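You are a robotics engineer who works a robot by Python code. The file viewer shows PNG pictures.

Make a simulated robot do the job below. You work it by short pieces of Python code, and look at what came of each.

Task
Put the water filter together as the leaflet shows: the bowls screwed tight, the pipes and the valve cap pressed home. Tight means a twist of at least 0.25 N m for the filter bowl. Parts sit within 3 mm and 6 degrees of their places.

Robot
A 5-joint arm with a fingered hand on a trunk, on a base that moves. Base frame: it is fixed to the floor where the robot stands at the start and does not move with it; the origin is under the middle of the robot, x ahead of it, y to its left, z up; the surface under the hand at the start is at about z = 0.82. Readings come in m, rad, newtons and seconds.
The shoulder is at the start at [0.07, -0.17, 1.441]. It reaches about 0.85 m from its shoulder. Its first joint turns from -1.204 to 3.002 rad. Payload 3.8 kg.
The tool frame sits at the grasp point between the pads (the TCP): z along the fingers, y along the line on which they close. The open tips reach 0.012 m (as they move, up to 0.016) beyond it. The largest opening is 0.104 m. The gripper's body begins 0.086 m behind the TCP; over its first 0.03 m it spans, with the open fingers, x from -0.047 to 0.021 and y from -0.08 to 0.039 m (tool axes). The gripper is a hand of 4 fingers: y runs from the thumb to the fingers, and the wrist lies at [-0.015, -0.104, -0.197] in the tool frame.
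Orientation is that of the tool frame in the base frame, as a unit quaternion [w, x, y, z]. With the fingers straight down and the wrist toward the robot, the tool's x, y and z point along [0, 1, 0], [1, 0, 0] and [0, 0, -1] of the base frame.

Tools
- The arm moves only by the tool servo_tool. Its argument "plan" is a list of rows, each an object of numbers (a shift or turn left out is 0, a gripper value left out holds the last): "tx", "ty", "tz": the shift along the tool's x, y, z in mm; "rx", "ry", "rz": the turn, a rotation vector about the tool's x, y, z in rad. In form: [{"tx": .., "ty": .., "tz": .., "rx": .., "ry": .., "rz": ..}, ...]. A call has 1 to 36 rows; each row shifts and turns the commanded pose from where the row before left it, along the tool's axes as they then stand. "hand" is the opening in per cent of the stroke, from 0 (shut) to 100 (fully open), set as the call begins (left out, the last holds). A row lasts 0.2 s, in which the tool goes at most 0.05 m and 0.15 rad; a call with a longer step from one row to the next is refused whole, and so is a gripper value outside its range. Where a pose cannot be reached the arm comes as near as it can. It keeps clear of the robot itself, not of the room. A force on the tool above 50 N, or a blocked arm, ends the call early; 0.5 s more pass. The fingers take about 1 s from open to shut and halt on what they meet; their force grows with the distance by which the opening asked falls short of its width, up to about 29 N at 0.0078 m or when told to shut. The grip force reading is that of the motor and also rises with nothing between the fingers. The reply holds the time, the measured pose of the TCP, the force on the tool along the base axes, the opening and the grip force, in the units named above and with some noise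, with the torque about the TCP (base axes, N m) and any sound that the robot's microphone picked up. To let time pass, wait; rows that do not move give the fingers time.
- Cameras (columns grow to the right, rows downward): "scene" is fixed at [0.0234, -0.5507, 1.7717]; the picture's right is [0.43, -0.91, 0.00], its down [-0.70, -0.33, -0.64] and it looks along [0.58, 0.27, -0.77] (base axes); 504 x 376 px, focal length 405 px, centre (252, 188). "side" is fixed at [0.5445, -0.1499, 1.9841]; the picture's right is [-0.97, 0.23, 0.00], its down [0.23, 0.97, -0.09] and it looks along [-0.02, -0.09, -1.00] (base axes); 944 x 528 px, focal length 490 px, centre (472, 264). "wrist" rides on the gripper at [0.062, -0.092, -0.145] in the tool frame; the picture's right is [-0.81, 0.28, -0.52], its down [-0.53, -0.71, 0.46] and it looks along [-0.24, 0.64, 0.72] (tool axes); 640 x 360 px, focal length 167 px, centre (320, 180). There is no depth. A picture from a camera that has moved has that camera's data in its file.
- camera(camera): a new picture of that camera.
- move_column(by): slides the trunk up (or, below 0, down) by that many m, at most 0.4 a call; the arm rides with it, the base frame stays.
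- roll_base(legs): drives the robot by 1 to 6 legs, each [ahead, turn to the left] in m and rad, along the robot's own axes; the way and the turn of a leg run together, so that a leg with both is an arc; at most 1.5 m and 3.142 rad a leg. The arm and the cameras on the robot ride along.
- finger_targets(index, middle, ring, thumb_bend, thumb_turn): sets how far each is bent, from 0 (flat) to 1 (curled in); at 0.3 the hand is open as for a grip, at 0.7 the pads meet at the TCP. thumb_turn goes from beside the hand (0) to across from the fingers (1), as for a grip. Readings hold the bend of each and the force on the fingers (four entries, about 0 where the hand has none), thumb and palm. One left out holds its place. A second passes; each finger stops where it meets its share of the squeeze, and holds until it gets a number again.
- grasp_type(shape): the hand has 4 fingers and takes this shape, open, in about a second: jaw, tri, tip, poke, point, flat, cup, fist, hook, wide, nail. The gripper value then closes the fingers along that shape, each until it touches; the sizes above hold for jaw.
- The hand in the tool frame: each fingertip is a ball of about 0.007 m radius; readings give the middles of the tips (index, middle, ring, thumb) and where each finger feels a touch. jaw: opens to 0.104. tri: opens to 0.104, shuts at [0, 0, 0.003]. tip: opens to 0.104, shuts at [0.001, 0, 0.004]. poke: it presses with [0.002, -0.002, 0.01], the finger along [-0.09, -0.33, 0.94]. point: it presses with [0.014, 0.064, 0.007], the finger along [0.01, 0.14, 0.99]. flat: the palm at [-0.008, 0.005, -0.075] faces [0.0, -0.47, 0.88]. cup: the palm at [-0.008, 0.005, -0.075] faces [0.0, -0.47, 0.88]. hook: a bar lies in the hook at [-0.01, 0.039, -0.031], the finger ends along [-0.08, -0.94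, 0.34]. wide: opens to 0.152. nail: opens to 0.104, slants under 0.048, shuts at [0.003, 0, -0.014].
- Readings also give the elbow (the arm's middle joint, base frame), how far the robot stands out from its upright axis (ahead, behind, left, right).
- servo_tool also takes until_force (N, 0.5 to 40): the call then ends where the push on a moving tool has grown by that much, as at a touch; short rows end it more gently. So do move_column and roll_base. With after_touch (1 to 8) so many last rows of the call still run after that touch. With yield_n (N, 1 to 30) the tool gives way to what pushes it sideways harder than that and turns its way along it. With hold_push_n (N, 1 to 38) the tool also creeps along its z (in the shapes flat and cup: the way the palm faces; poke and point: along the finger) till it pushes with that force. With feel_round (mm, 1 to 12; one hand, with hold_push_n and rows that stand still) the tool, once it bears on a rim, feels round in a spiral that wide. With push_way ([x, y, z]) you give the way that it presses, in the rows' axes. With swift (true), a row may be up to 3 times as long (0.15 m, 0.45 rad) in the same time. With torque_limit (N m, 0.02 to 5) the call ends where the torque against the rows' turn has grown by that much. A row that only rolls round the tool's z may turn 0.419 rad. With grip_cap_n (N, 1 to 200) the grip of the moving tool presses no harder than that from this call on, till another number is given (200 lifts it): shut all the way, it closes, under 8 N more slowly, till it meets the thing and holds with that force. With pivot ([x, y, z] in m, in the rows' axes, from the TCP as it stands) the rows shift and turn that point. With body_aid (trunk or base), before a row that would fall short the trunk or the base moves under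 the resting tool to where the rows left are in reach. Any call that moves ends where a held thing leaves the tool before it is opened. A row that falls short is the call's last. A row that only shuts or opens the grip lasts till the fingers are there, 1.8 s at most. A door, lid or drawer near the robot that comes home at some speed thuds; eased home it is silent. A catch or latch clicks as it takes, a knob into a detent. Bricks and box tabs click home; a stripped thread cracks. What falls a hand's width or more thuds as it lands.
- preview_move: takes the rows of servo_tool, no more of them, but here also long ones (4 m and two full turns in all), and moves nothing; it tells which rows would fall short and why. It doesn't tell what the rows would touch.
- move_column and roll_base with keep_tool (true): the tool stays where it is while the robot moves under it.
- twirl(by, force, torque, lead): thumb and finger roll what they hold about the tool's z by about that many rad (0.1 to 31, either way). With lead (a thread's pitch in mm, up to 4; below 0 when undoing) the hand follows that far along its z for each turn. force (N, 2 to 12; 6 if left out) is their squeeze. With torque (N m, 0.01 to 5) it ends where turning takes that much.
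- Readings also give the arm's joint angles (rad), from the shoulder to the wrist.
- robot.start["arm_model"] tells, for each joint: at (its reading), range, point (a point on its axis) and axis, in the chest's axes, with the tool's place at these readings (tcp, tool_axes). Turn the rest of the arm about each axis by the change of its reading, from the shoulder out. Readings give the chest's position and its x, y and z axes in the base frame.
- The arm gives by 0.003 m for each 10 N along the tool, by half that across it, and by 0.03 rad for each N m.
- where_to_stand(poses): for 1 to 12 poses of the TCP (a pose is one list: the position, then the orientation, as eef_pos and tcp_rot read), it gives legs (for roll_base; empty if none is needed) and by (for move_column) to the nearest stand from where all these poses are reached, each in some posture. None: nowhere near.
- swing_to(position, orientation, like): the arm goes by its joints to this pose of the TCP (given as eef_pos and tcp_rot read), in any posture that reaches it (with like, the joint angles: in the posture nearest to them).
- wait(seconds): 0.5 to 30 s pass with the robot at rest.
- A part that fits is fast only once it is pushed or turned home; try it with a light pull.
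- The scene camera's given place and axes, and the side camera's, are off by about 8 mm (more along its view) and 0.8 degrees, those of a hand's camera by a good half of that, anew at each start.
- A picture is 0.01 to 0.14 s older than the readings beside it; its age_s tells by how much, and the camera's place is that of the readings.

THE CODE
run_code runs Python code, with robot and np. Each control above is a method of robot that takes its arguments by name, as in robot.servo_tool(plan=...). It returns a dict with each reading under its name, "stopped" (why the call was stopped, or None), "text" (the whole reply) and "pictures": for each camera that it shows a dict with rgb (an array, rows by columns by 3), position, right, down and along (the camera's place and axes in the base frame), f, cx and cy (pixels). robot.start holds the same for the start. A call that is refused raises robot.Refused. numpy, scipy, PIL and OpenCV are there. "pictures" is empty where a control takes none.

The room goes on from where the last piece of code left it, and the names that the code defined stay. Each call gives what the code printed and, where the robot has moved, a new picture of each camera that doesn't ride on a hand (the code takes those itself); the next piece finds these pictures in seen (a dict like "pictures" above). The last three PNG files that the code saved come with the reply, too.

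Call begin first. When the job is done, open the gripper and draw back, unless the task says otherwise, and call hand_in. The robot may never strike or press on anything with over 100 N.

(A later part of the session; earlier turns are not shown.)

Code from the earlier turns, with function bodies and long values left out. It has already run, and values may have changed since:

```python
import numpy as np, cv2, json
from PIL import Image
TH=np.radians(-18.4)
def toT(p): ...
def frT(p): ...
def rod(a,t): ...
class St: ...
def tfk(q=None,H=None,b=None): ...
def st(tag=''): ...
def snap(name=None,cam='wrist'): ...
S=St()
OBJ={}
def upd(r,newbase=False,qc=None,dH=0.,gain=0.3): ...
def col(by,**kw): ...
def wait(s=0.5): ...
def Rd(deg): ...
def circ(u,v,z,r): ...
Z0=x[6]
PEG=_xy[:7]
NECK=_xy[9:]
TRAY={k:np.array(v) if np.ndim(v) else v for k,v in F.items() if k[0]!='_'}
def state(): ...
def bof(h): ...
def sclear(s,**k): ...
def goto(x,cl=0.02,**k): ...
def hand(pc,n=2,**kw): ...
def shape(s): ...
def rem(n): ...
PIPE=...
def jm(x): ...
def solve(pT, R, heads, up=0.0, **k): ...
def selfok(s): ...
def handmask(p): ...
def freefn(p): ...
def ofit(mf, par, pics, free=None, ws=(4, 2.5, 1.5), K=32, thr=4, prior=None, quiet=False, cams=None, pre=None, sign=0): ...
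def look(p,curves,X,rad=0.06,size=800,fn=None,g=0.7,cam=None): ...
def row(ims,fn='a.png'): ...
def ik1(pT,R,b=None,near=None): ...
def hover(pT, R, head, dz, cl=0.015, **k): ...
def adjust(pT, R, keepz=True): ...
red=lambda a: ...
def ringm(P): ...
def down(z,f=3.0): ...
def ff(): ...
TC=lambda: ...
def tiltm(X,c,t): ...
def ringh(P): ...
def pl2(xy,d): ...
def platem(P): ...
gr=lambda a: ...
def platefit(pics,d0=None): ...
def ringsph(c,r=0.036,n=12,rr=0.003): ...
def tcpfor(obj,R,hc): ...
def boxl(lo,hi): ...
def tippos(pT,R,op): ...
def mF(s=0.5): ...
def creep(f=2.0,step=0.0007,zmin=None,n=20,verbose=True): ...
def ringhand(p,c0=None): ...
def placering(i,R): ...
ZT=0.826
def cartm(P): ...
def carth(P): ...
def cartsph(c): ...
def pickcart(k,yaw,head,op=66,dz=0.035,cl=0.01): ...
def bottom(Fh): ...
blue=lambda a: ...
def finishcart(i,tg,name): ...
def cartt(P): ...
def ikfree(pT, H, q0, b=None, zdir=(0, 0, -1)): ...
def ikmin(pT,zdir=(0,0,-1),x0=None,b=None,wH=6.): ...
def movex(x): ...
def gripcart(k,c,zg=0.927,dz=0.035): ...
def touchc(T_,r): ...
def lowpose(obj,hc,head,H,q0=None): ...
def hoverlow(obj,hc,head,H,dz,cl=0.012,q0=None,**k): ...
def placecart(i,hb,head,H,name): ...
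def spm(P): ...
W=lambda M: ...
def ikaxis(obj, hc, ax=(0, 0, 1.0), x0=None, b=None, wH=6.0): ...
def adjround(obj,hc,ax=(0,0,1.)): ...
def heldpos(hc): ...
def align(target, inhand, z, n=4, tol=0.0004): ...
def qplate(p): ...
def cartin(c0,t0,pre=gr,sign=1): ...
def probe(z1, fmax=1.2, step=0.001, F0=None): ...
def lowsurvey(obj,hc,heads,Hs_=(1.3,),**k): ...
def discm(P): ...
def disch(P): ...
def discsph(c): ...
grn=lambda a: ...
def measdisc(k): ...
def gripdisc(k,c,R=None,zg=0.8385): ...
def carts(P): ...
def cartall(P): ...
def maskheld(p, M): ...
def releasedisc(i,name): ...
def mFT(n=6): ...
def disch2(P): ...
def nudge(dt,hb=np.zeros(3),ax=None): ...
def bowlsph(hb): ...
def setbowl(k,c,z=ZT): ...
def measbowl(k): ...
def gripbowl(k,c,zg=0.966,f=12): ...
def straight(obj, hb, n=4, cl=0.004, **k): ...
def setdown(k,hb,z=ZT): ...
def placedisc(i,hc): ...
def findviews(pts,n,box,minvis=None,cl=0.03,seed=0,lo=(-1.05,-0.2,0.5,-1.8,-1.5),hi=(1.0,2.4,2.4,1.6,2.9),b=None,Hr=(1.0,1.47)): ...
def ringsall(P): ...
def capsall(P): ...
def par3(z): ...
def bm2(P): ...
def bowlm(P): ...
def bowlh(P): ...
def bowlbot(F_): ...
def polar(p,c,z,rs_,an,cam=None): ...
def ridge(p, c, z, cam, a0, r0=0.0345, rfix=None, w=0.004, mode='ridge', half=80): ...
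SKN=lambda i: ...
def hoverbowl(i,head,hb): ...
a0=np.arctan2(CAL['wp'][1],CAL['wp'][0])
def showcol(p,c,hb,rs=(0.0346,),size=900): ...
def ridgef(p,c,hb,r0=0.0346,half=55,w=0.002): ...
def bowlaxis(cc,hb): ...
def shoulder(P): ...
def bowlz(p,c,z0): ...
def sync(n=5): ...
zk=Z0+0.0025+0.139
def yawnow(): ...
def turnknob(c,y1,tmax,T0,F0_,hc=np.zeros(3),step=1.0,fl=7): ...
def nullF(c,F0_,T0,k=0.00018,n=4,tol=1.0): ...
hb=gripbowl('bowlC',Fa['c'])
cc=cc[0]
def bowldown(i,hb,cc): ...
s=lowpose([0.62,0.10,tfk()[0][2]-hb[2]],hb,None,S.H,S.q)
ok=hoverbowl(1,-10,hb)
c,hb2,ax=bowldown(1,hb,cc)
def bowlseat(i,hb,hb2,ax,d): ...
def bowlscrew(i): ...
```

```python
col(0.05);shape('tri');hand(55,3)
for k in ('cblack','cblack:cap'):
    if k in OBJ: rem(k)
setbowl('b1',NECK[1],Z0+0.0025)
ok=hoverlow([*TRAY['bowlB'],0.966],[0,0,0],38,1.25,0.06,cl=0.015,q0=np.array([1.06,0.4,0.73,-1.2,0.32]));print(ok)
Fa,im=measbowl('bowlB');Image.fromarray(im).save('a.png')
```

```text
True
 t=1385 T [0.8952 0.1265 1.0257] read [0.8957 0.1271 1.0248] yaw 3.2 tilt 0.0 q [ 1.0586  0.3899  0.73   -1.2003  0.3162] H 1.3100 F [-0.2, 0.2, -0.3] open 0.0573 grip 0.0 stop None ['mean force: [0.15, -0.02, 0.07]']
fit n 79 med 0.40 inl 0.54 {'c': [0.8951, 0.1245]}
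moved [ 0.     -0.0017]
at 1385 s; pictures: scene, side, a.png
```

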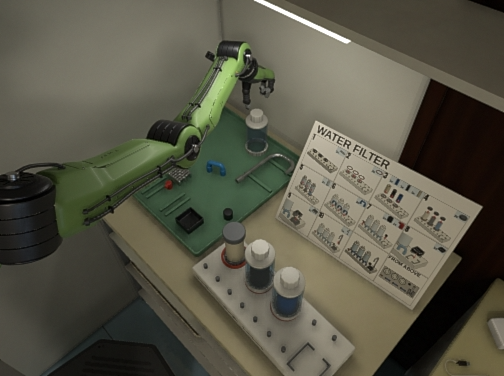

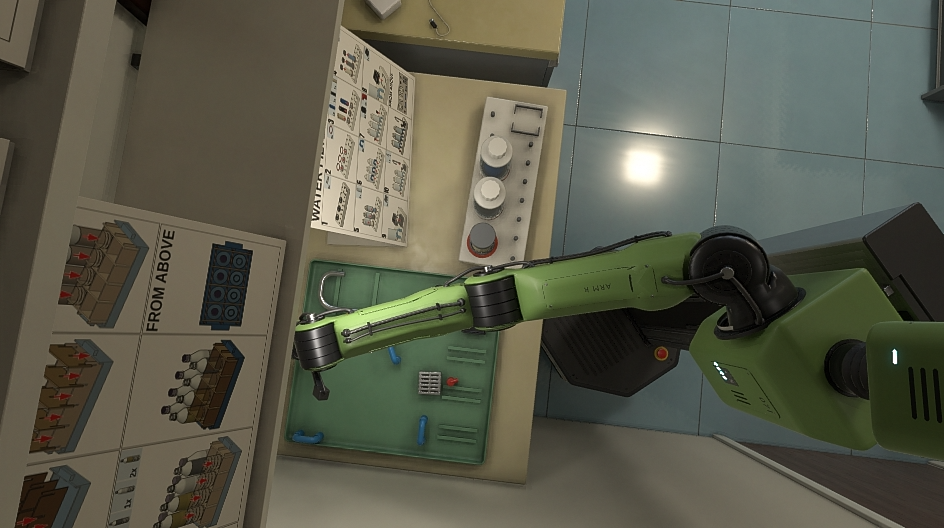

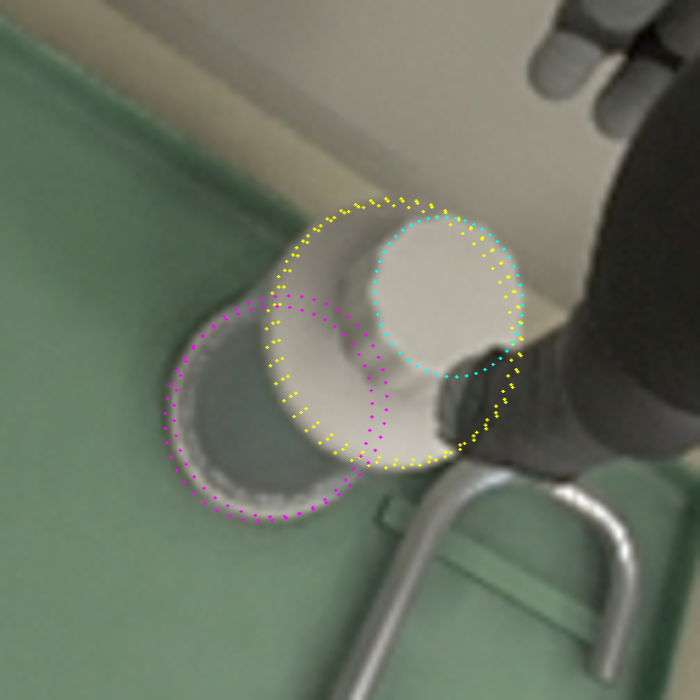

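```python
hb=gripbowl('bowlB',Fa['c']);col(0.045);wait();print(sclear(state(),each=3))
s=lowpose([0.70,0.14,tfk()[0][2]-hb[2]+0.03],hb,None,S.H+0.04,S.q);s[6]=S.b[2];print(s,sclear(s,each=3))
print(goto(s,0.012,maxtilt=12));wait();p=snap()
print(ridge(p,hb,hb[2]-0.0146,TC(),a0));cc=ridgef(p,hb,hb);print(cc);cc=cc[0]
Image.fromarray(showcol(p,cc,hb,size=700)).save('b.png')
ok=hoverbowl(0,0,hb);print(ok);assert ok
c,hb2,ax=bowldown(0,hb,cc)
```

```text
t=1393 T [0.8957 0.125  0.966 ] read [0.8958 0.1258 0.9663] yaw 3.1 tilt 0.0 q [ 1.0581  0.3919  0.729  -1.1993  0.3167] H 1.2508 F [-0.3, 0.3, -0.2] open 0.0326 grip 12.5 stop None ['mean force: [0.17, -0.04, -0.22]', 'touch: [[0.0068, 0.0183, 0.0038], [-0.0065, 0.018, 0.0044], -, [0.0015, -0.0197, 0.0033]]']
 t=1395 T [0.8958 0.1251 0.9939] read [0.8965 0.1256 0.9936] yaw 3.1 tilt 0.0 q [ 1.0584  0.3918  0.7281 -1.1988  0.3166] H 1.2788 F [0.2, 0.1, -0.7] open 0.033 grip 11.9 stop None ['mean force: [-0.26, -0.28, -0.91]', 'touch: [[0.0071, 0.0182, 0.0033], [-0.0074, 0.0181, 0.004], -, [0.0016, -0.02, 0.0039]]']
hb [ 0.0009 -0.0001  0.14  ] [-0.0004 -0.0006  0.14  ]
{'wallB': 0.0486, 'tap:13': 0.058, 'tap:12': 0.0593}
[ 0.4969  0.3197  1.8317 -1.761   0.4773  1.3638  0.3342] {'pipe1:2': 0.0607, 'pipe1:3': 0.0607, 'pipe1:4': 0.0607}
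True
(array([ 0.0015, -0.0015]), np.float64(0.03513835398579374), np.float64(8.909195163731704e-05), np.float64(0.9444444444444444))
(array([ 0.0018, -0.002 ]), np.float64(0.00011602422734054152), np.float64(0.918918918918919))
 t=1413 T [ 0.5517 -0.1235  1.1338] read [ 0.5504 -0.1233  1.1343] yaw 1.1 tilt 0.2 q [ 0.216  -0.027   2.1526 -1.7255 -0.0409] H 1.4742 F [0.1, 0.1, -1.3] open 0.0327 grip 11.4 stop None ['mean force: [-0.04, -0.51, -1.55]', 'touch: [[0.0066, 0.0176, 0.004], [-0.0074, 0.0187, 0.0037], -, [0.0011, -0.0197, 0.0028]]']
True
{'d': array([ 0.0015, -0.0005,  0.    ]), 'dz': np.float64(0.0008340683290121467)} (array([ 0.0026, -0.0016]), np.float64(0.00015238925126153519), np.float64(1.0))
{'d': array([ 0.0001, -0.0002, -0.0007]), 'dz': np.float64(0.00026976242378305796)} [-0.0011  0.0003]
(array([ 0.1518,  0.0505, -1.215 ]), array([0.0016, 0.0269, 0.02  ]))
 t=1425 T [ 0.5528 -0.1237  1.0168] read [ 0.5531 -0.1229  1.0175] yaw 1.9 tilt 1.0 q [ 0.1999 -0.0298  2.1496 -1.6888 -0.0577] H 1.3612 F [0.2, 1.2, -0.3] open 0.0331 grip 12.2 stop None ['mean force: [0.2, 0.39, -1.28]', 'touch: [[0.0066, 0.0186, 0.0039], [-0.0076, 0.0174, 0.0042], -, [0.0016, -0.0195, 0.0033]]']
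{'d': array([-0.0002, -0.0007, -0.0008]), 'dz': np.float64(0.0008369333636989818)} [-0.0004 -0.0007] (array([ 0.0007, -0.0027]), np.float64(0.00038664819406756396), np.float64(1.0))
at 1425 s; pictures: scene, side, b.png, a.png
```

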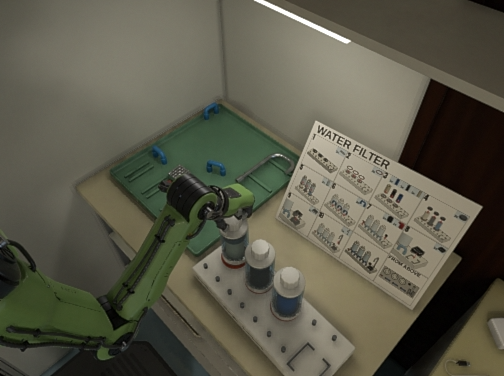

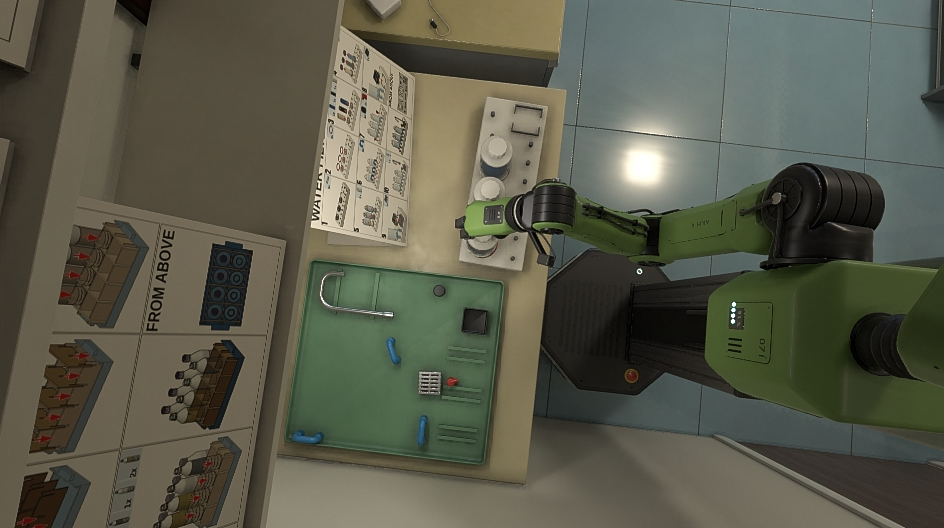

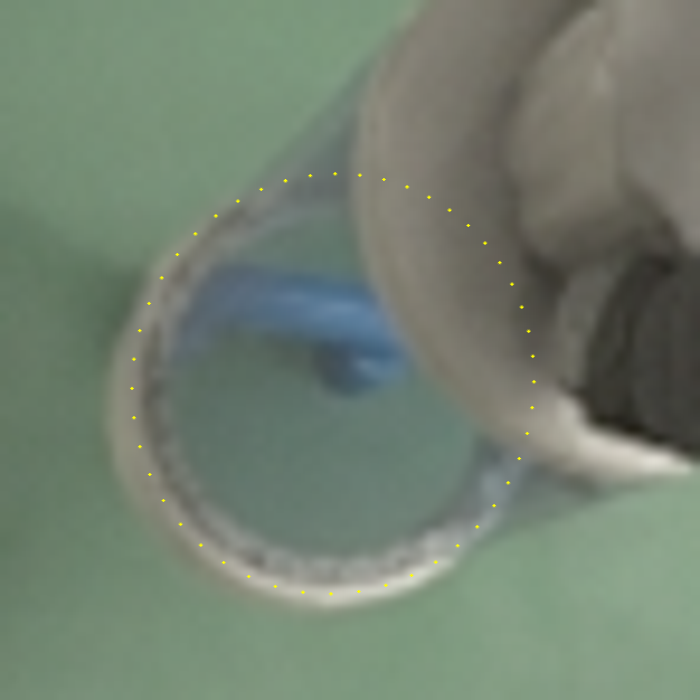

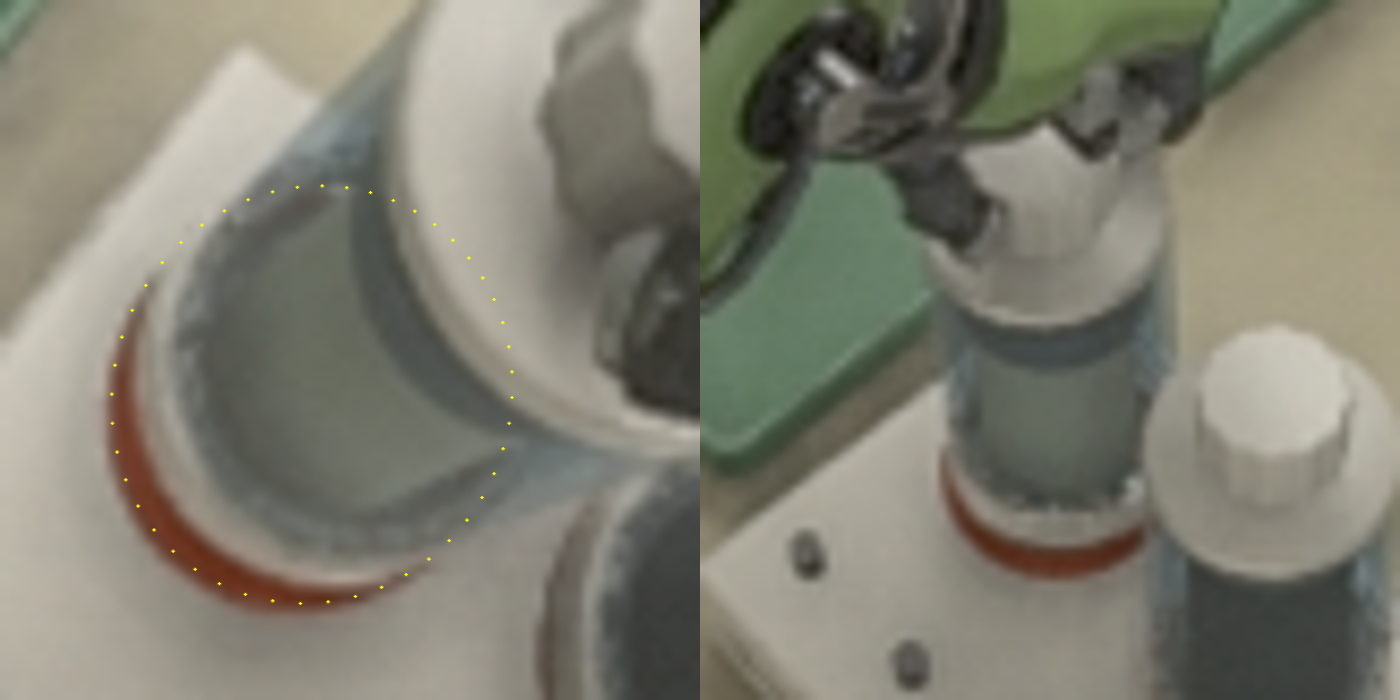

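```python
zb,dF,dT=bowlseat(0,hb,hb2,ax,[-0.001,0.0])
if zb<0.0103 and np.linalg.norm(dT[:2])<0.09: bowlscrew(0)
```

```text
contact at 1.0109 [1.2 2.4 1.2]
bottom 0.010374701940465858 [1.15 2.24 0.94] [ 0.01   0.06  -0.017]
at 1439 s; pictures: scene, side
```

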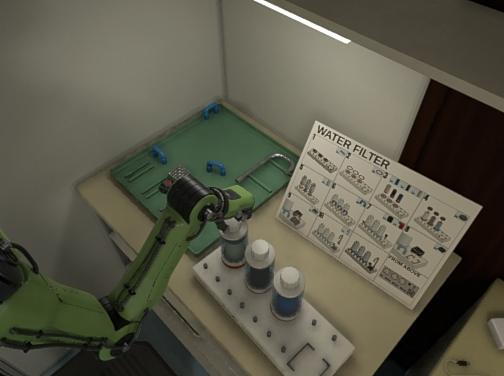

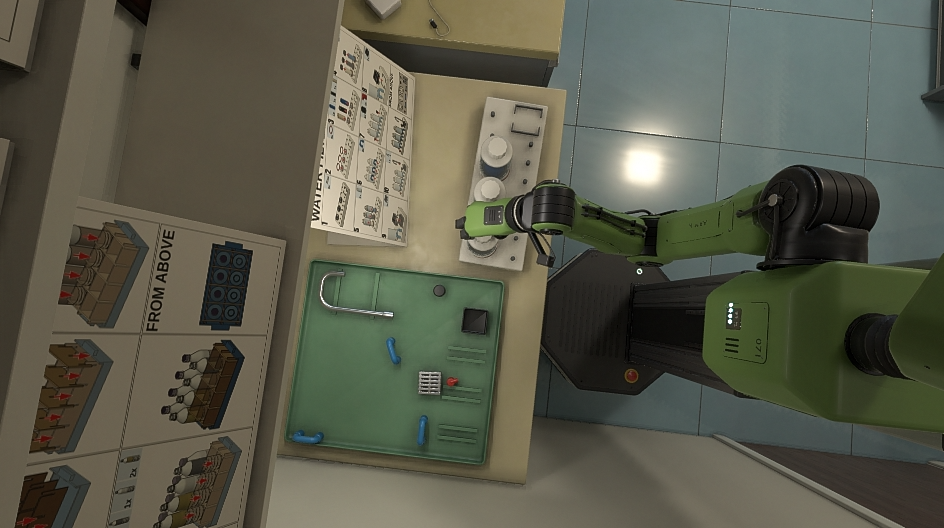

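```python
F00=np.array([0,0,-1.15]);adjround(heldpos(hb2)+[0.0003,0.0006,0],hb2,ax);col(-0.001);print(mFT(4),heldpos(hb2)[2]-Z0)
bowlscrew(0)
```

```text
(array([ 0.5114, -0.1829,  2.66  ]), array([ 0.0032,  0.0063, -0.03  ])) 0.009854847967322056
fit n 57 med 0.49 inl 0.53 {'c': [0.5527, -0.1224]}
{'c': array([ 0.5527, -0.1224]), 'z': np.float64(0.8709796809363008)} [ 0.5525 -0.122 ]
fingers rolled: 6.318; strokes: 10
[0.009  0.0054]
fingers rolled: 6.266; strokes: 10
[0.009  0.0054 0.0024]
fingers rolled: 2.635; strokes: 5; stopped: it turns too hard, or the strokes slip, at about 0.63 N m
[0.009  0.0054 0.0024 0.0013]
 t=1517 T [ 0.5529 -0.1225  1.0013] read [ 0.5529 -0.1228  1.0007] yaw 1.8 tilt 0.2 q [ 0.2038 -0.0305  2.1373 -1.694  -0.0549] H 1.3485 F [0.3, 0.5, -0.6] open 0.0562 grip 0.0 stop None ['mean force: [-0.41, -0.38, -0.35]']
at 1517 s; pictures: scene, side, a.png
```

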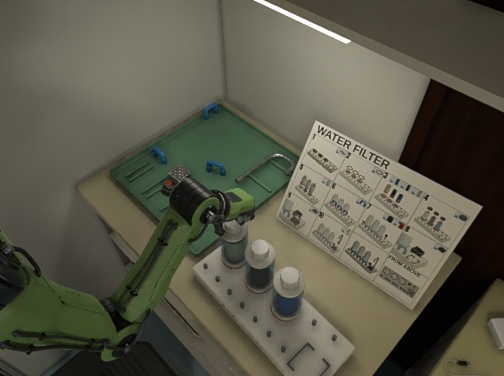

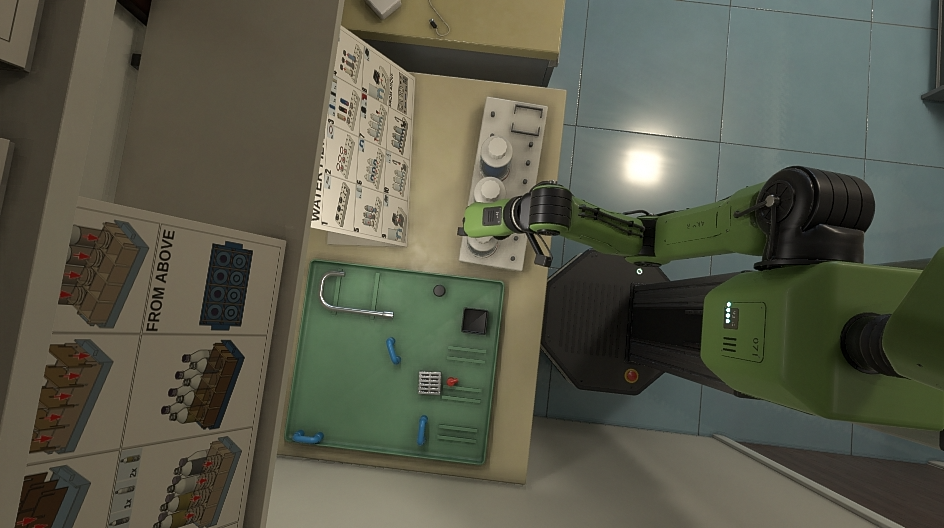

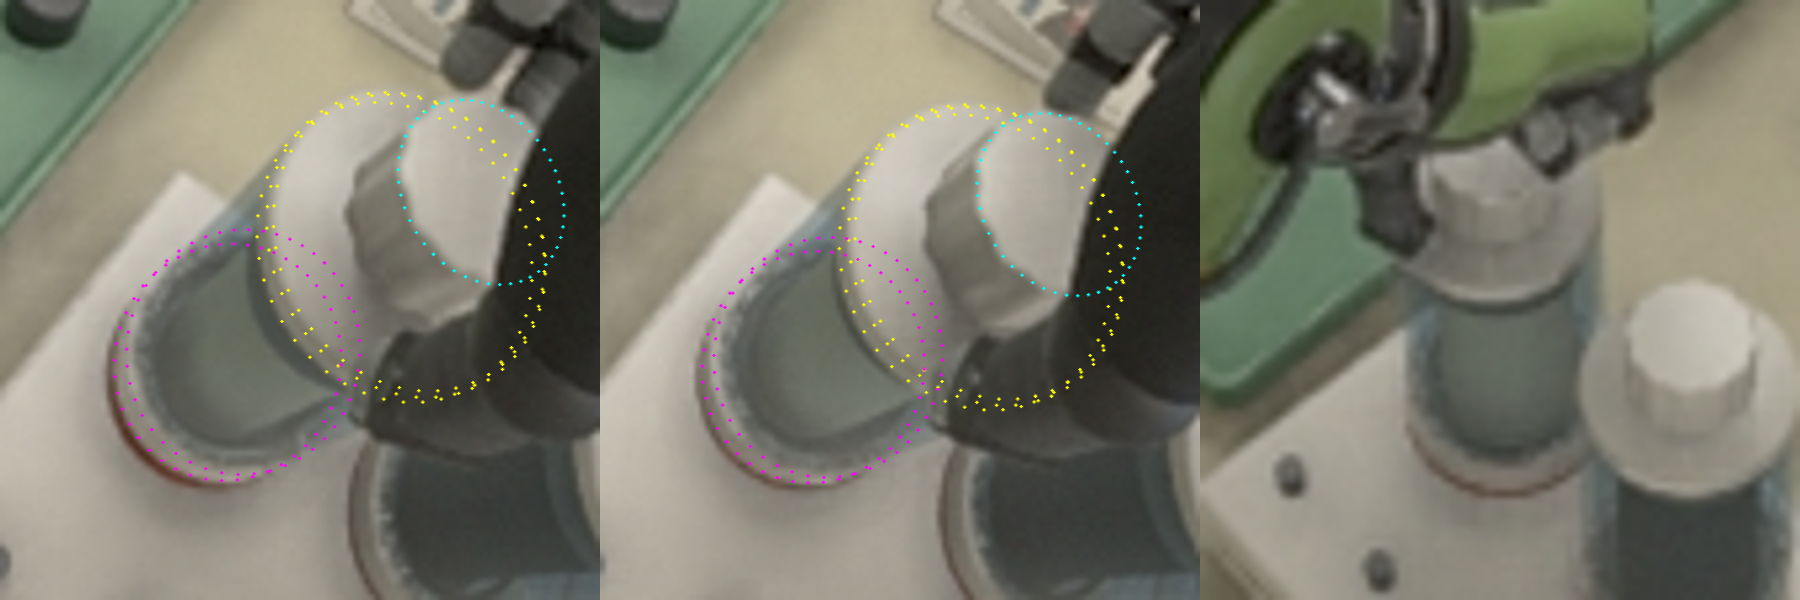

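```python
col(0.06);shape('tri');hand(55,3)
for k in ('cbeige','cbeige:cap'):
    if k in OBJ: rem(k)
setbowl('b0',NECK[0],Z0+0.0025)
for i,hs in ((0,range(20,36,3)),(1,range(12,28,3))):
  for h in hs:
    out=[]
    for y in range(10,71,10):
        L=[l for l in solve([*NECK[i],zk],Rd(y),[h],0.0,op=0.056,sh='tri',skip=('b%d'%i,'b%dk'%i)) if l[2][1]>0.9]
        for l in L: out.append('%d:%.4f(%.3f)'%(y,l[2][5],l[0]))
    print(i,h,' '.join(out))
```

```text
0 20 10:1.3655(0.045) 20:1.3568(0.040) 30:1.3577(0.034) 40:1.3602(0.029) 50:1.3610(0.024) 60:1.3588(0.019) 70:1.3536(0.016)
0 23 10:1.3772(0.045) 20:1.3748(0.040) 30:1.3795(0.034) 40:1.3841(0.029) 50:1.3861(0.024) 60:1.3850(0.019) 70:1.3809(0.016)
0 26 10:1.3896(0.045) 20:1.3932(0.040) 30:1.4009(0.034) 40:1.4067(0.029) 50:1.4091(0.024) 60:1.4083(0.019) 70:1.4046(0.016)
0 29 10:1.4038(0.044) 20:1.4129(0.040) 30:1.4226(0.034) 40:1.4287(0.029) 50:1.4308(0.024) 60:1.4295(0.019) 70:1.4257(0.016)
0 32 10:1.4212(0.044) 20:1.4351(0.040) 30:1.4454(0.034) 40:1.4505(0.029) 50:1.4515(0.024) 60:1.4494(0.019) 70:1.4450(0.016)
0 35 10:1.4444(0.044) 20:1.4611(0.040) 30:1.4697(0.034) 40:1.4725(0.029) 50:1.4717(0.024) 60:1.4682(0.019) 70:1.4628(0.016)
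1 12 10:1.3656(0.038) 20:1.3643(0.032) 30:1.3646(0.027) 40:1.3633(0.022) 50:1.3592(0.018) 60:1.3523(0.015) 70:1.3428(0.014)
1 15 10:1.3835(0.038) 20:1.3858(0.032) 30:1.3882(0.027) 40:1.3883(0.022) 50:1.3854(0.018) 60:1.3797(0.015) 70:1.3718(0.014)
1 18 10:1.4016(0.038) 20:1.4068(0.032) 30:1.4106(0.027) 40:1.4112(0.022) 50:1.4087(0.018) 60:1.4034(0.015) 70:1.3963(0.014)
1 21 10:1.4207(0.038) 20:1.4281(0.032) 30:1.4322(0.027) 40:1.4327(0.022) 50:1.4299(0.018) 60:1.4246(0.015) 70:1.4176(0.014)
1 24 10:1.4417(0.038) 20:1.4500(0.032) 30:1.4536(0.027) 40:1.4532(0.022) 50:1.4497(0.018) 60:1.4439(0.015) 70:1.4366(0.014)
1 27 10:1.4656(0.038) 20:1.4731(0.032) 30:1.4750(0.027) 40:1.4731(0.022) 50:1.4683(0.018) 60:1.4617(0.015) 70:1.4538(0.014)
at 1520 s; pictures: scene, side
```

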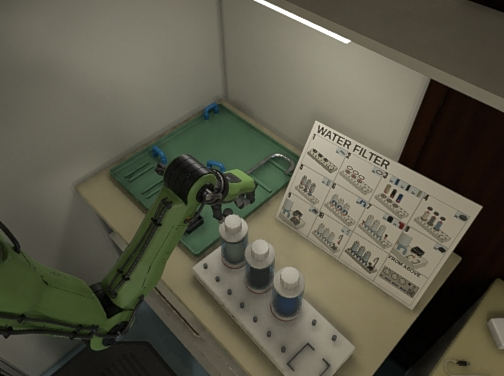

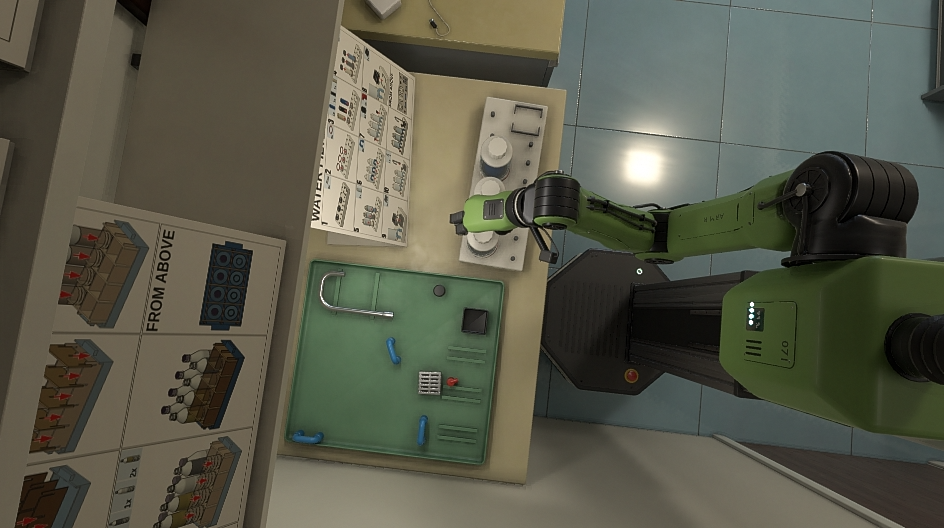

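```python
def checktight(i,head,y0,y1):
    ok=hover(np.r_[NECK[i],zk],Rd(y0),head,0.05,0.015);wait();assert ok
    p=snap();Fq=qplate(p);c=pl2(NECK[i],Fq['d'])
    Fb=ofit(bowlm,dict(c=c,z=Z0+0.0025),[p],free=['c'],ws=(3,2,1.5));print(c,Fb['c'],bowlz(p,c,Z0+0.002));c=(c+Fb['c'])/2
    adjust(np.r_[c,tfk()[0][2]],Rd(y0));r=down(zk-0.001,4);assert not r['stopped'];F00,T00=mFT(6)
    hand(0,4,grip_cap_n=30);wait(1);c=nullF(c,F00,T00,n=3,tol=1.2)
    t=turnknob(c,y1,0.33,T00,F00,step=0.7);st()
    hand(55,5);wait();col(0.05);return t
checktight(0,20,33,18);checktight(1,12,32,15)
```

```text
fit n 78 med 0.42 inl 0.56 {'c': [0.5524, -0.1219]}
[ 0.5522 -0.1217] [ 0.5524 -0.1219] 0.0027521885549738334
   F [-1.7  1.5 -0. ] T [ 0.01 -0.02  0.08]
   F [-1.8  1.7 -0. ] T [0.03 0.02 0.09]
   F [-0.7 -1.9  2.3] T [-0.01 -0.02 -0.17]
32:-0.11 31:-0.08 31:0.03 30:0.19 29:0.22 29:0.23 28:0.28 27:0.35 (0.437) F [ 2.8 -0.7 -3.3] T [ 0.05 -0.07  0.44] [[0.0069, 0.0184, 0.0041], [-0.0064, 0.0181, 0.0044], None, [-0.0017, -0.0199, 0.0031]] 28.9
 t=1563 T [ 0.5515 -0.1215  1.0022] read [ 0.552  -0.1202  1.0014] yaw 27.4 tilt 0.0 q [-0.889   2.0481  2.2297 -0.5707  1.9456] H 1.3555 F [2.0, -1.5, -4.5] open 0.0265 grip 28.9 stop None ['mean force: [2.17, -1.22, -4.4]', 'touch: [[0.0069, 0.0184, 0.0041], [-0.0064, 0.0181, 0.0044], -, [-0.0017, -0.0199, 0.0031]]']
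fit n 74 med 0.63 inl 0.43 {'c': [0.5453, -0.2132]}
[ 0.545  -0.2135] [ 0.5453 -0.2132] 0.003601837186505308
   F [ 0.3  0.4 -0.2] T [ 0.02 -0.02  0.01]
31:0.08 31:0.08 30:0.14 29:0.16 29:0.24 28:0.37 (0.408) F [0.7 5.6 7.9] T [ 0.1  -0.08  0.41] [[0.0061, 0.0189, 0.0037], [-0.0068, 0.0189, 0.0041], None, [-0.0004, -0.0195, 0.0023]] 28.7
 t=1593 T [ 0.5451 -0.2125  1.0009] read [ 0.545  -0.2099  1.002 ] yaw 28.1 tilt 0.0 q [-0.8719  1.9736  2.0675 -0.3156  1.7544] H 1.3641 F [2.7, 4.7, 8.7] open 0.0272 grip 28.7 stop None ['mean force: [2.37, 4.68, 8.32]', 'touch: [[0.0061, 0.0189, 0.0037], [-0.0068, 0.0189, 0.0041], -, [-0.0004, -0.0195, 0.0023]]']
at 1598 s; pictures: scene, side
```

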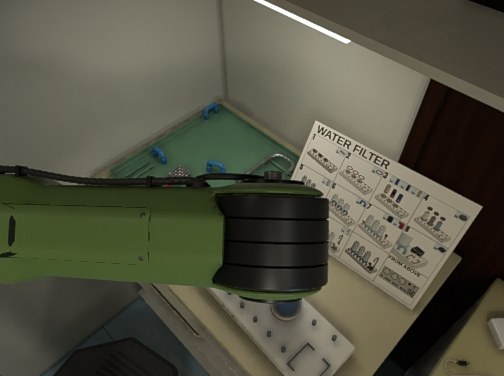

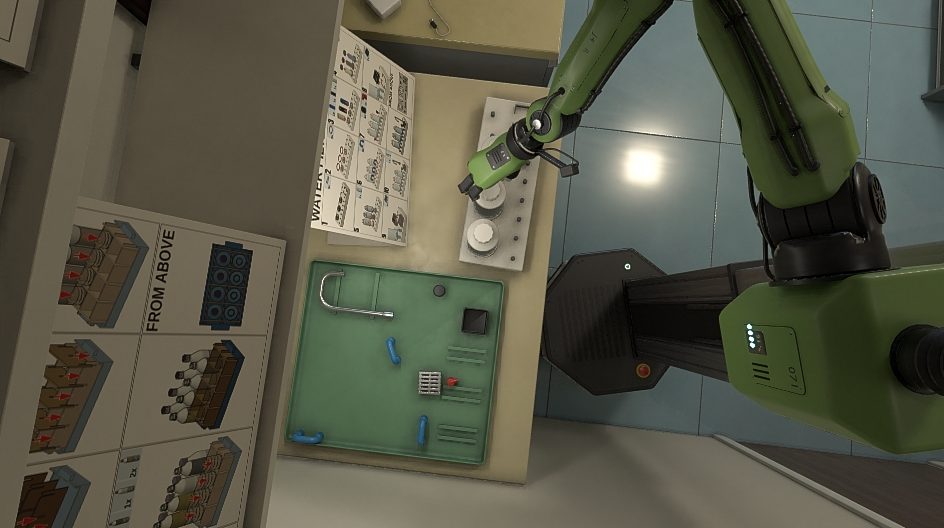

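```python
PY=-4.29
PM=[(np.array(PEG[2*k+1])+np.array(PEG[2*k+2]))/2 for k in range(3)]
def fam(pT,R,heads,up=0.04,**k):
    for l in solve(pT,R,heads,up,**k): print('   head %.0f'%np.degrees(l[2][6]-TH),l[2][:6].round(2),'jm %.2f'%jm(l[2]),l[0],l[1])
for k in range(3):
    print('place',k);fam([*PM[k],Z0+0.039],Rd(PY),range(-24,40,8),op=0.03,sh='tri')
print(PIPE)
print('pipe1');fam([0.734,0.1437,ZT+0.039],Rd(24.8),range(10,70,8),op=0.04,sh='tri',skip=('pipe1',))
print('pipe2');fam([0.649,0.315,ZT+0.039],Rd(-2.2),range(10,100,8),op=0.04,sh='tri',skip=('pipe2',))
```

```text
place 0
   head -8 [-0.15 -0.06  1.89 -1.1  -0.09  1.42] jm 0.34 0.0005 b1
   head 24 [-0.65  0.74  2.17 -1.04  1.1   1.39] jm 0.34 0.0001 b1
place 1
   head 0 [-0.97  2.31  2.35 -0.84  2.37  1.24] jm 0.16 0.0003 b2
   head 8 [-0.98  1.91  2.32 -0.89  2.08  1.28] jm 0.17 0.0002 b2
   head 16 [-0.92  1.4   2.21 -0.85  1.68  1.33] jm 0.23 0.0002 b2
place 2
   head -8 [-0.9   2.23  2.16 -0.54  2.18  1.24] jm 0.26 0.0112 b2
   head 0 [-0.94  1.89  2.11 -0.59  1.95  1.29] jm 0.21 0.0113 b2
   head 8 [-0.93  1.52  2.01 -0.57  1.7   1.34] jm 0.22 0.0113 b2
   head 16 [-0.86  1.14  1.81 -0.47  1.42  1.41] jm 0.29 0.0113 b2
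{'pipe1': array([[0.7435, 0.123 ],
       [0.7243, 0.1645]]), 'pipe2': array([[0.6485, 0.2928],
       [0.6502, 0.3378]]), 'pipe3': array([[0.8828, 0.35  ],
       [0.928 , 0.35  ]])}
pipe1
   head 10 [ 1.51 -0.24  1.   -1.87 -0.02  0.84] jm 0.14 -0.0395 table
   head 18 [ 0.7  -0.07  0.6  -0.65 -0.09  1.41] jm 0.33 0.0285 floor
pipe2
   head 74 [ 0.05  0.63  1.55 -1.44  1.35  1.35] jm 0.56 0.0124 wallL
   head 82 [-0.06  0.65  1.27 -1.16  1.53  1.44] jm 0.85 0.0124 wallL
at 1598 s; pictures: none, as the robot has not moved
```

```python
def Rp(yaw,pitch,rollx=0):
    R=Rd(yaw)@rod(np.array([1.,0,0]),-np.radians(pitch))
    return R
print(Rp(0,20).round(2))
for pt in (12,20):
  print('PITCH',pt)
  for k in range(3):
    print('place',k);fam([*PM[k],Z0+0.039],Rp(PY,pt),range(-24,40,8),op=0.035,sh='tri')
  print('pipe1');fam([0.734,0.1437,ZT+0.039],Rp(24.8,pt),range(10,70,4),op=0.04,sh='tri',skip=('pipe1',))
  print('pipe2');fam([0.649,0.315,ZT+0.039],Rp(-2.2,pt),range(10,100,6),op=0.04,sh='tri',skip=('pipe2',))
```

```text
[[ 0.    0.94  0.34]
 [ 1.    0.    0.  ]
 [ 0.    0.34 -0.94]]
PITCH 12
place 0
   head -16 [-0.16 -0.29  2.19 -1.2  -0.38  1.3 ] jm 0.11 0.0092 b1
   head -8 [-0.12 -0.09  2.4  -1.43 -0.12  1.25] jm 0.12 0.0086 b1
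   head 0 [-0.31  0.14  2.24 -1.08  0.18  1.33] jm 0.27 0.0081 b1
   head 8 [-0.39  0.45  2.44 -1.25  0.57  1.28] jm 0.07 0.008 b1
place 1
place 2
   head -16 [-0.57  2.34  2.32 -0.53  2.22  1.11] jm 0.19 0.0162 b2
   head -8 [-0.7   1.89  2.29 -0.67  1.85  1.2 ] jm 0.22 0.0162 b2
   head 0 [-0.7   1.35  2.14 -0.63  1.4   1.29] jm 0.37 0.0162 b2
pipe1
   head 10 [ 1.49 -0.24  1.19 -1.83 -0.02  0.79] jm 0.16 -0.0915 table
   head 10 [ 0.61 -0.2   0.71 -0.48 -0.22  1.39] jm 0.20 0.0237 floor
   head 14 [ 1.44 -0.17  1.3  -1.88 -0.03  0.8 ] jm 0.13 -0.0955 table
   head 14 [ 0.52 -0.15  1.06 -0.73 -0.17  1.34] jm 0.25 0.0238 floor
   head 18 [ 1.24 -0.1   1.5  -1.89 -0.04  0.87] jm 0.12 -0.0959 table
   head 18 [ 0.53 -0.09  1.46 -1.14 -0.11  1.22] jm 0.31 0.0238 floor
   head 46 [-1.07  2.4   1.83 -0.68  2.7   1.2 ] jm 0.08 0.024 floor
   head 50 [-1.04  2.25  1.84 -0.7   2.6   1.21] jm 0.11 0.024 floor
   head 54 [-1.01  2.09  1.85 -0.71  2.48  1.22] jm 0.14 0.024 floor
   head 58 [-0.96  1.91  1.84 -0.72  2.34  1.24] jm 0.19 0.0241 floor
   head 62 [-0.89  1.69  1.81 -0.72  2.17  1.26] jm 0.26 0.0241 floor
   head 62 [-0.15  0.69  1.2  -0.43  0.98  1.44] jm 1.00 0.024 floor
   head 66 [-0.76  1.41  1.74 -0.7   1.91  1.29] jm 0.39 0.0241 floor
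   head 66 [-0.37  0.89  1.43 -0.55  1.28  1.39] jm 0.78 0.0241 floor
pipe2
   head 76 [ 0.01  0.84  1.95 -1.8   1.43  1.21] jm 0.21 0.0112 wallL
   head 82 [-0.21  0.88  1.8  -1.59  1.66  1.29] jm 0.42 0.0112 wallL
   head 88 [-0.35  0.88  1.66 -1.43  1.84  1.35] jm 0.57 0.0112 wallL
   head 94 [-0.45  0.87  1.52 -1.31  1.98  1.39] jm 0.70 0.0112 wallL
PITCH 20
place 0
place 1
   head 0 [-0.47  0.55  2.11 -0.66  0.59  1.35] jm 0.40 0.0125 b2
   head 0 [-0.43  0.41  1.85 -0.44  0.44  1.42] jm 0.66 0.0125 b2
place 2
   head -16 [-0.46  2.18  2.39 -0.61  2.08  1.08] jm 0.12 0.0187 b2
   head -8 [-0.58  1.55  2.32 -0.7   1.52  1.19] jm 0.19 0.0187 b2
   head 0 [-0.51  0.74  1.81 -0.33  0.78  1.4 ] jm 0.64 0.0188 b2
pipe1
   head 10 [ 1.48 -0.24  1.3  -1.78 -0.03  0.76] jm 0.16 -0.1214 table
   head 10 [ 0.47 -0.25  1.31 -0.81 -0.26  1.26] jm 0.15 0.0203 floor
   head 14 [ 1.41 -0.17  1.41 -1.83 -0.03  0.78] jm 0.18 -0.1269 table
   head 14 [ 0.47 -0.18  1.48 -0.97 -0.19  1.22] jm 0.22 0.0203 floor
   head 18 [ 1.15 -0.1   1.65 -1.81 -0.05  0.87] jm 0.20 -0.1244 table
   head 18 [ 0.61 -0.11  1.72 -1.34 -0.1   1.1 ] jm 0.29 -0.0398 table
   head 42 [-0.92  2.47  1.96 -0.79  2.68  1.13] jm 0.10 0.0205 floor
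   head 42 [ 0.14  0.37  1.26 -0.46  0.44  1.4 ] jm 0.77 0.0204 floor
   head 46 [-0.89  2.3   1.98 -0.82  2.55  1.14] jm 0.26 0.0205 floor
   head 46 [ 0.04  0.48  1.43 -0.57  0.59  1.36] jm 0.89 0.0204 floor
   head 50 [-0.85  2.1   1.99 -0.84  2.4   1.16] jm 0.30 0.0205 floor
   head 50 [-0.06  0.62  1.55 -0.65  0.76  1.34] jm 0.96 0.0204 floor
   head 54 [-0.78  1.87  1.98 -0.86  2.2   1.17] jm 0.37 0.0205 floor
   head 54 [-0.18  0.79  1.67 -0.72  0.98  1.31] jm 0.84 0.0111 b0k
   head 58 [-0.63  1.52  1.94 -0.85  1.86  1.21] jm 0.52 0.0205 floor
   head 58 [-0.38  1.08  1.81 -0.79  1.35  1.26] jm 0.70 0.0054 b0k
pipe2
   head 82 [-0.22  1.02  2.   -1.8   1.71  1.21] jm 0.21 0.0106 wallL
   head 88 [-0.43  1.04  1.87 -1.65  1.94  1.27] jm 0.36 0.0106 wallL
   head 94 [-0.56  1.02  1.75 -1.53  2.1   1.32] jm 0.48 0.0105 wallL
at 1598 s; pictures: none, as the robot has not moved
```

```python
from contextlib import contextmanager
@contextmanager
def withbase(u,v):
    b0=S.b.copy();S.b=np.r_[frT([u,v,0])[:2],b0[2]]
    try: yield
    finally: S.b=b0
for i in range(3):
    OBJ['b%d'%i]=[*NECK[i],0.034,0.82,Z0+0.126];OBJ['b%d:c'%i]=[*NECK[i],0.0365,0.82,Z0+0.018]
for u in (0.0,-0.06):
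  with withbase(u,0.029):
    print('BASE',u,toT([*bof(0)[:2],0]))
    for k in range(3):
        print('place',k);fam([*PM[k],Z0+0.039],Rp(PY,14),range(-12,44,4),op=0.03,sh='tri',up=0.06)
```

```text
BASE 0.0 [-0.     0.029  0.   ]
place 0
   head -12 [-0.06 -0.18  1.96 -1.02 -0.23  1.34] jm 0.22 0.0129 b1
   head -8 [-0.08 -0.09  2.03 -1.07 -0.11  1.33] jm 0.31 0.0129 b1
   head 0 [-0.15  0.11  2.09 -1.05  0.15  1.33] jm 0.43 0.0127 b1
   head 4 [-0.19  0.23  2.16 -1.09  0.3   1.32] jm 0.36 0.0126 b1
   head 8 [-0.24  0.37  2.22 -1.13  0.46  1.31] jm 0.30 0.0126 b1
   head 12 [-0.3   0.52  2.28 -1.16  0.66  1.29] jm 0.23 0.0125 b1
   head 16 [-0.39  0.72  2.35 -1.19  0.91  1.27] jm 0.17 0.0125 b1
   head 20 [-0.53  1.05  2.43 -1.24  1.3   1.25] jm 0.08 0.0125 b1
place 1
   head -4 [-0.69  2.49  2.39 -0.83  2.49  1.13] jm 0.08 0.0127 b2
   head 0 [-0.73  2.28  2.4  -0.9   2.32  1.16] jm 0.12 0.0127 b2
   head 4 [-0.74  2.03  2.39 -0.94  2.13  1.18] jm 0.12 0.0127 b2
   head 8 [-0.72  1.73  2.36 -0.96  1.87  1.21] jm 0.15 0.0127 b2
   head 12 [-0.6   1.14  2.21 -0.89  1.31  1.29] jm 0.30 0.0126 b2
   head 12 [-0.54  0.94  2.12 -0.82  1.11  1.32] jm 0.39 0.0126 b2
place 2
   head -12 [-0.57  2.4   2.2  -0.47  2.33  1.09] jm 0.16 0.0206 b2
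   head -8 [-0.64  2.2   2.21 -0.57  2.16  1.14] jm 0.31 0.0206 b2
   head -4 [-0.68  1.98  2.19 -0.62  1.99  1.18] jm 0.32 0.0206 b2
   head 0 [-0.69  1.74  2.15 -0.64  1.79  1.22] jm 0.36 0.0206 b2
   head 4 [-0.67  1.47  2.08 -0.62  1.56  1.27] jm 0.43 0.0206 b2
   head 8 [-0.62  1.14  1.93 -0.54  1.27  1.33] jm 0.54 0.0206 b2
BASE -0.06 [-0.06   0.029  0.   ]
place 0
   head 0 [ 0.02  0.09  1.87 -0.99  0.12  1.34] jm 0.49 0.0127 b1
   head 4 [-0.04  0.18  1.87 -0.96  0.24  1.36] jm 0.59 0.0125 b1
   head 8 [-0.09  0.29  1.91 -0.96  0.37  1.35] jm 0.60 0.0125 b1
   head 12 [-0.15  0.4   1.96 -0.98  0.52  1.35] jm 0.55 0.0125 b1
   head 16 [-0.99  2.35  2.3  -1.11  2.61  1.22] jm 0.16 0.0126 b1
   head 16 [-0.22  0.53  2.02 -1.01  0.69  1.33] jm 0.49 0.0126 b1
   head 20 [-0.93  2.11  2.32 -1.13  2.42  1.22] jm 0.20 0.0126 b1
   head 20 [-0.31  0.7   2.08 -1.03  0.9   1.32] jm 0.43 0.0126 b1
   head 24 [-0.83  1.8   2.32 -1.13  2.14  1.23] jm 0.20 0.0126 b1
   head 24 [-0.44  0.93  2.16 -1.07  1.2   1.3 ] jm 0.35 0.0125 b1
place 1
   head 4 [-0.79  2.32  2.22 -0.8   2.42  1.17] jm 0.24 0.0127 b2
   head 8 [-0.79  2.12  2.21 -0.84  2.26  1.19] jm 0.30 0.0127 b2
   head 12 [-0.77  1.88  2.2  -0.86  2.07  1.22] jm 0.31 0.0127 b2
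   head 16 [-0.71  1.57  2.15 -0.86  1.8   1.25] jm 0.36 0.0126 b2
place 2
   head -8 [-0.62  2.46  2.04 -0.39  2.42  1.09] jm 0.10 0.0206 b2
   head -4 [-0.68  2.28  2.05 -0.48  2.29  1.13] jm 0.28 0.0206 b2
   head 0 [-0.72  2.09  2.05 -0.54  2.14  1.17] jm 0.44 0.0206 b2
   head 4 [-0.72  1.89  2.02 -0.57  1.98  1.21] jm 0.43 0.0206 b2
   head 8 [-0.71  1.67  1.98 -0.58  1.8   1.24] jm 0.44 0.0206 b2
   head 12 [-0.66  1.41  1.89 -0.55  1.58  1.29] jm 0.49 0.0206 b2
   head 16 [-0.56  1.08  1.7  -0.44  1.29  1.37] jm 0.59 0.0206 b2
at 1598 s; pictures: none, as the robot has not moved
```

```python
hand(36,3)
ok=hover(np.r_[0.734,0.1437,ZT+0.039],Rp(24.8,14),56,0.05,0.012);wait();st();print(ok)
p=snap('p1a');Image.fromarray(look(p,[circ(*x,ZT,0.009) for x in PIPE['pipe1']],[0.734,0.1437,0.845],0.05,900)).save('a.png')
Image.fromarray(p['rgb']).resize((1280,720)).save('b.png')
```

```text
t=1612 T [0.7343 0.1439 0.9149] read [0.7352 0.1452 0.9135] yaw 25.0 tilt 14.1 q [-0.0355  0.5834  1.1937 -0.4326  0.785 ] H 1.4839 F [-0.2, 0.4, 0.1] open 0.039 grip 0.1 stop None ['mean force: [-0.1, 0.18, 0.1]']
True
at 1612 s; pictures: scene, side, a.png, b.png
```

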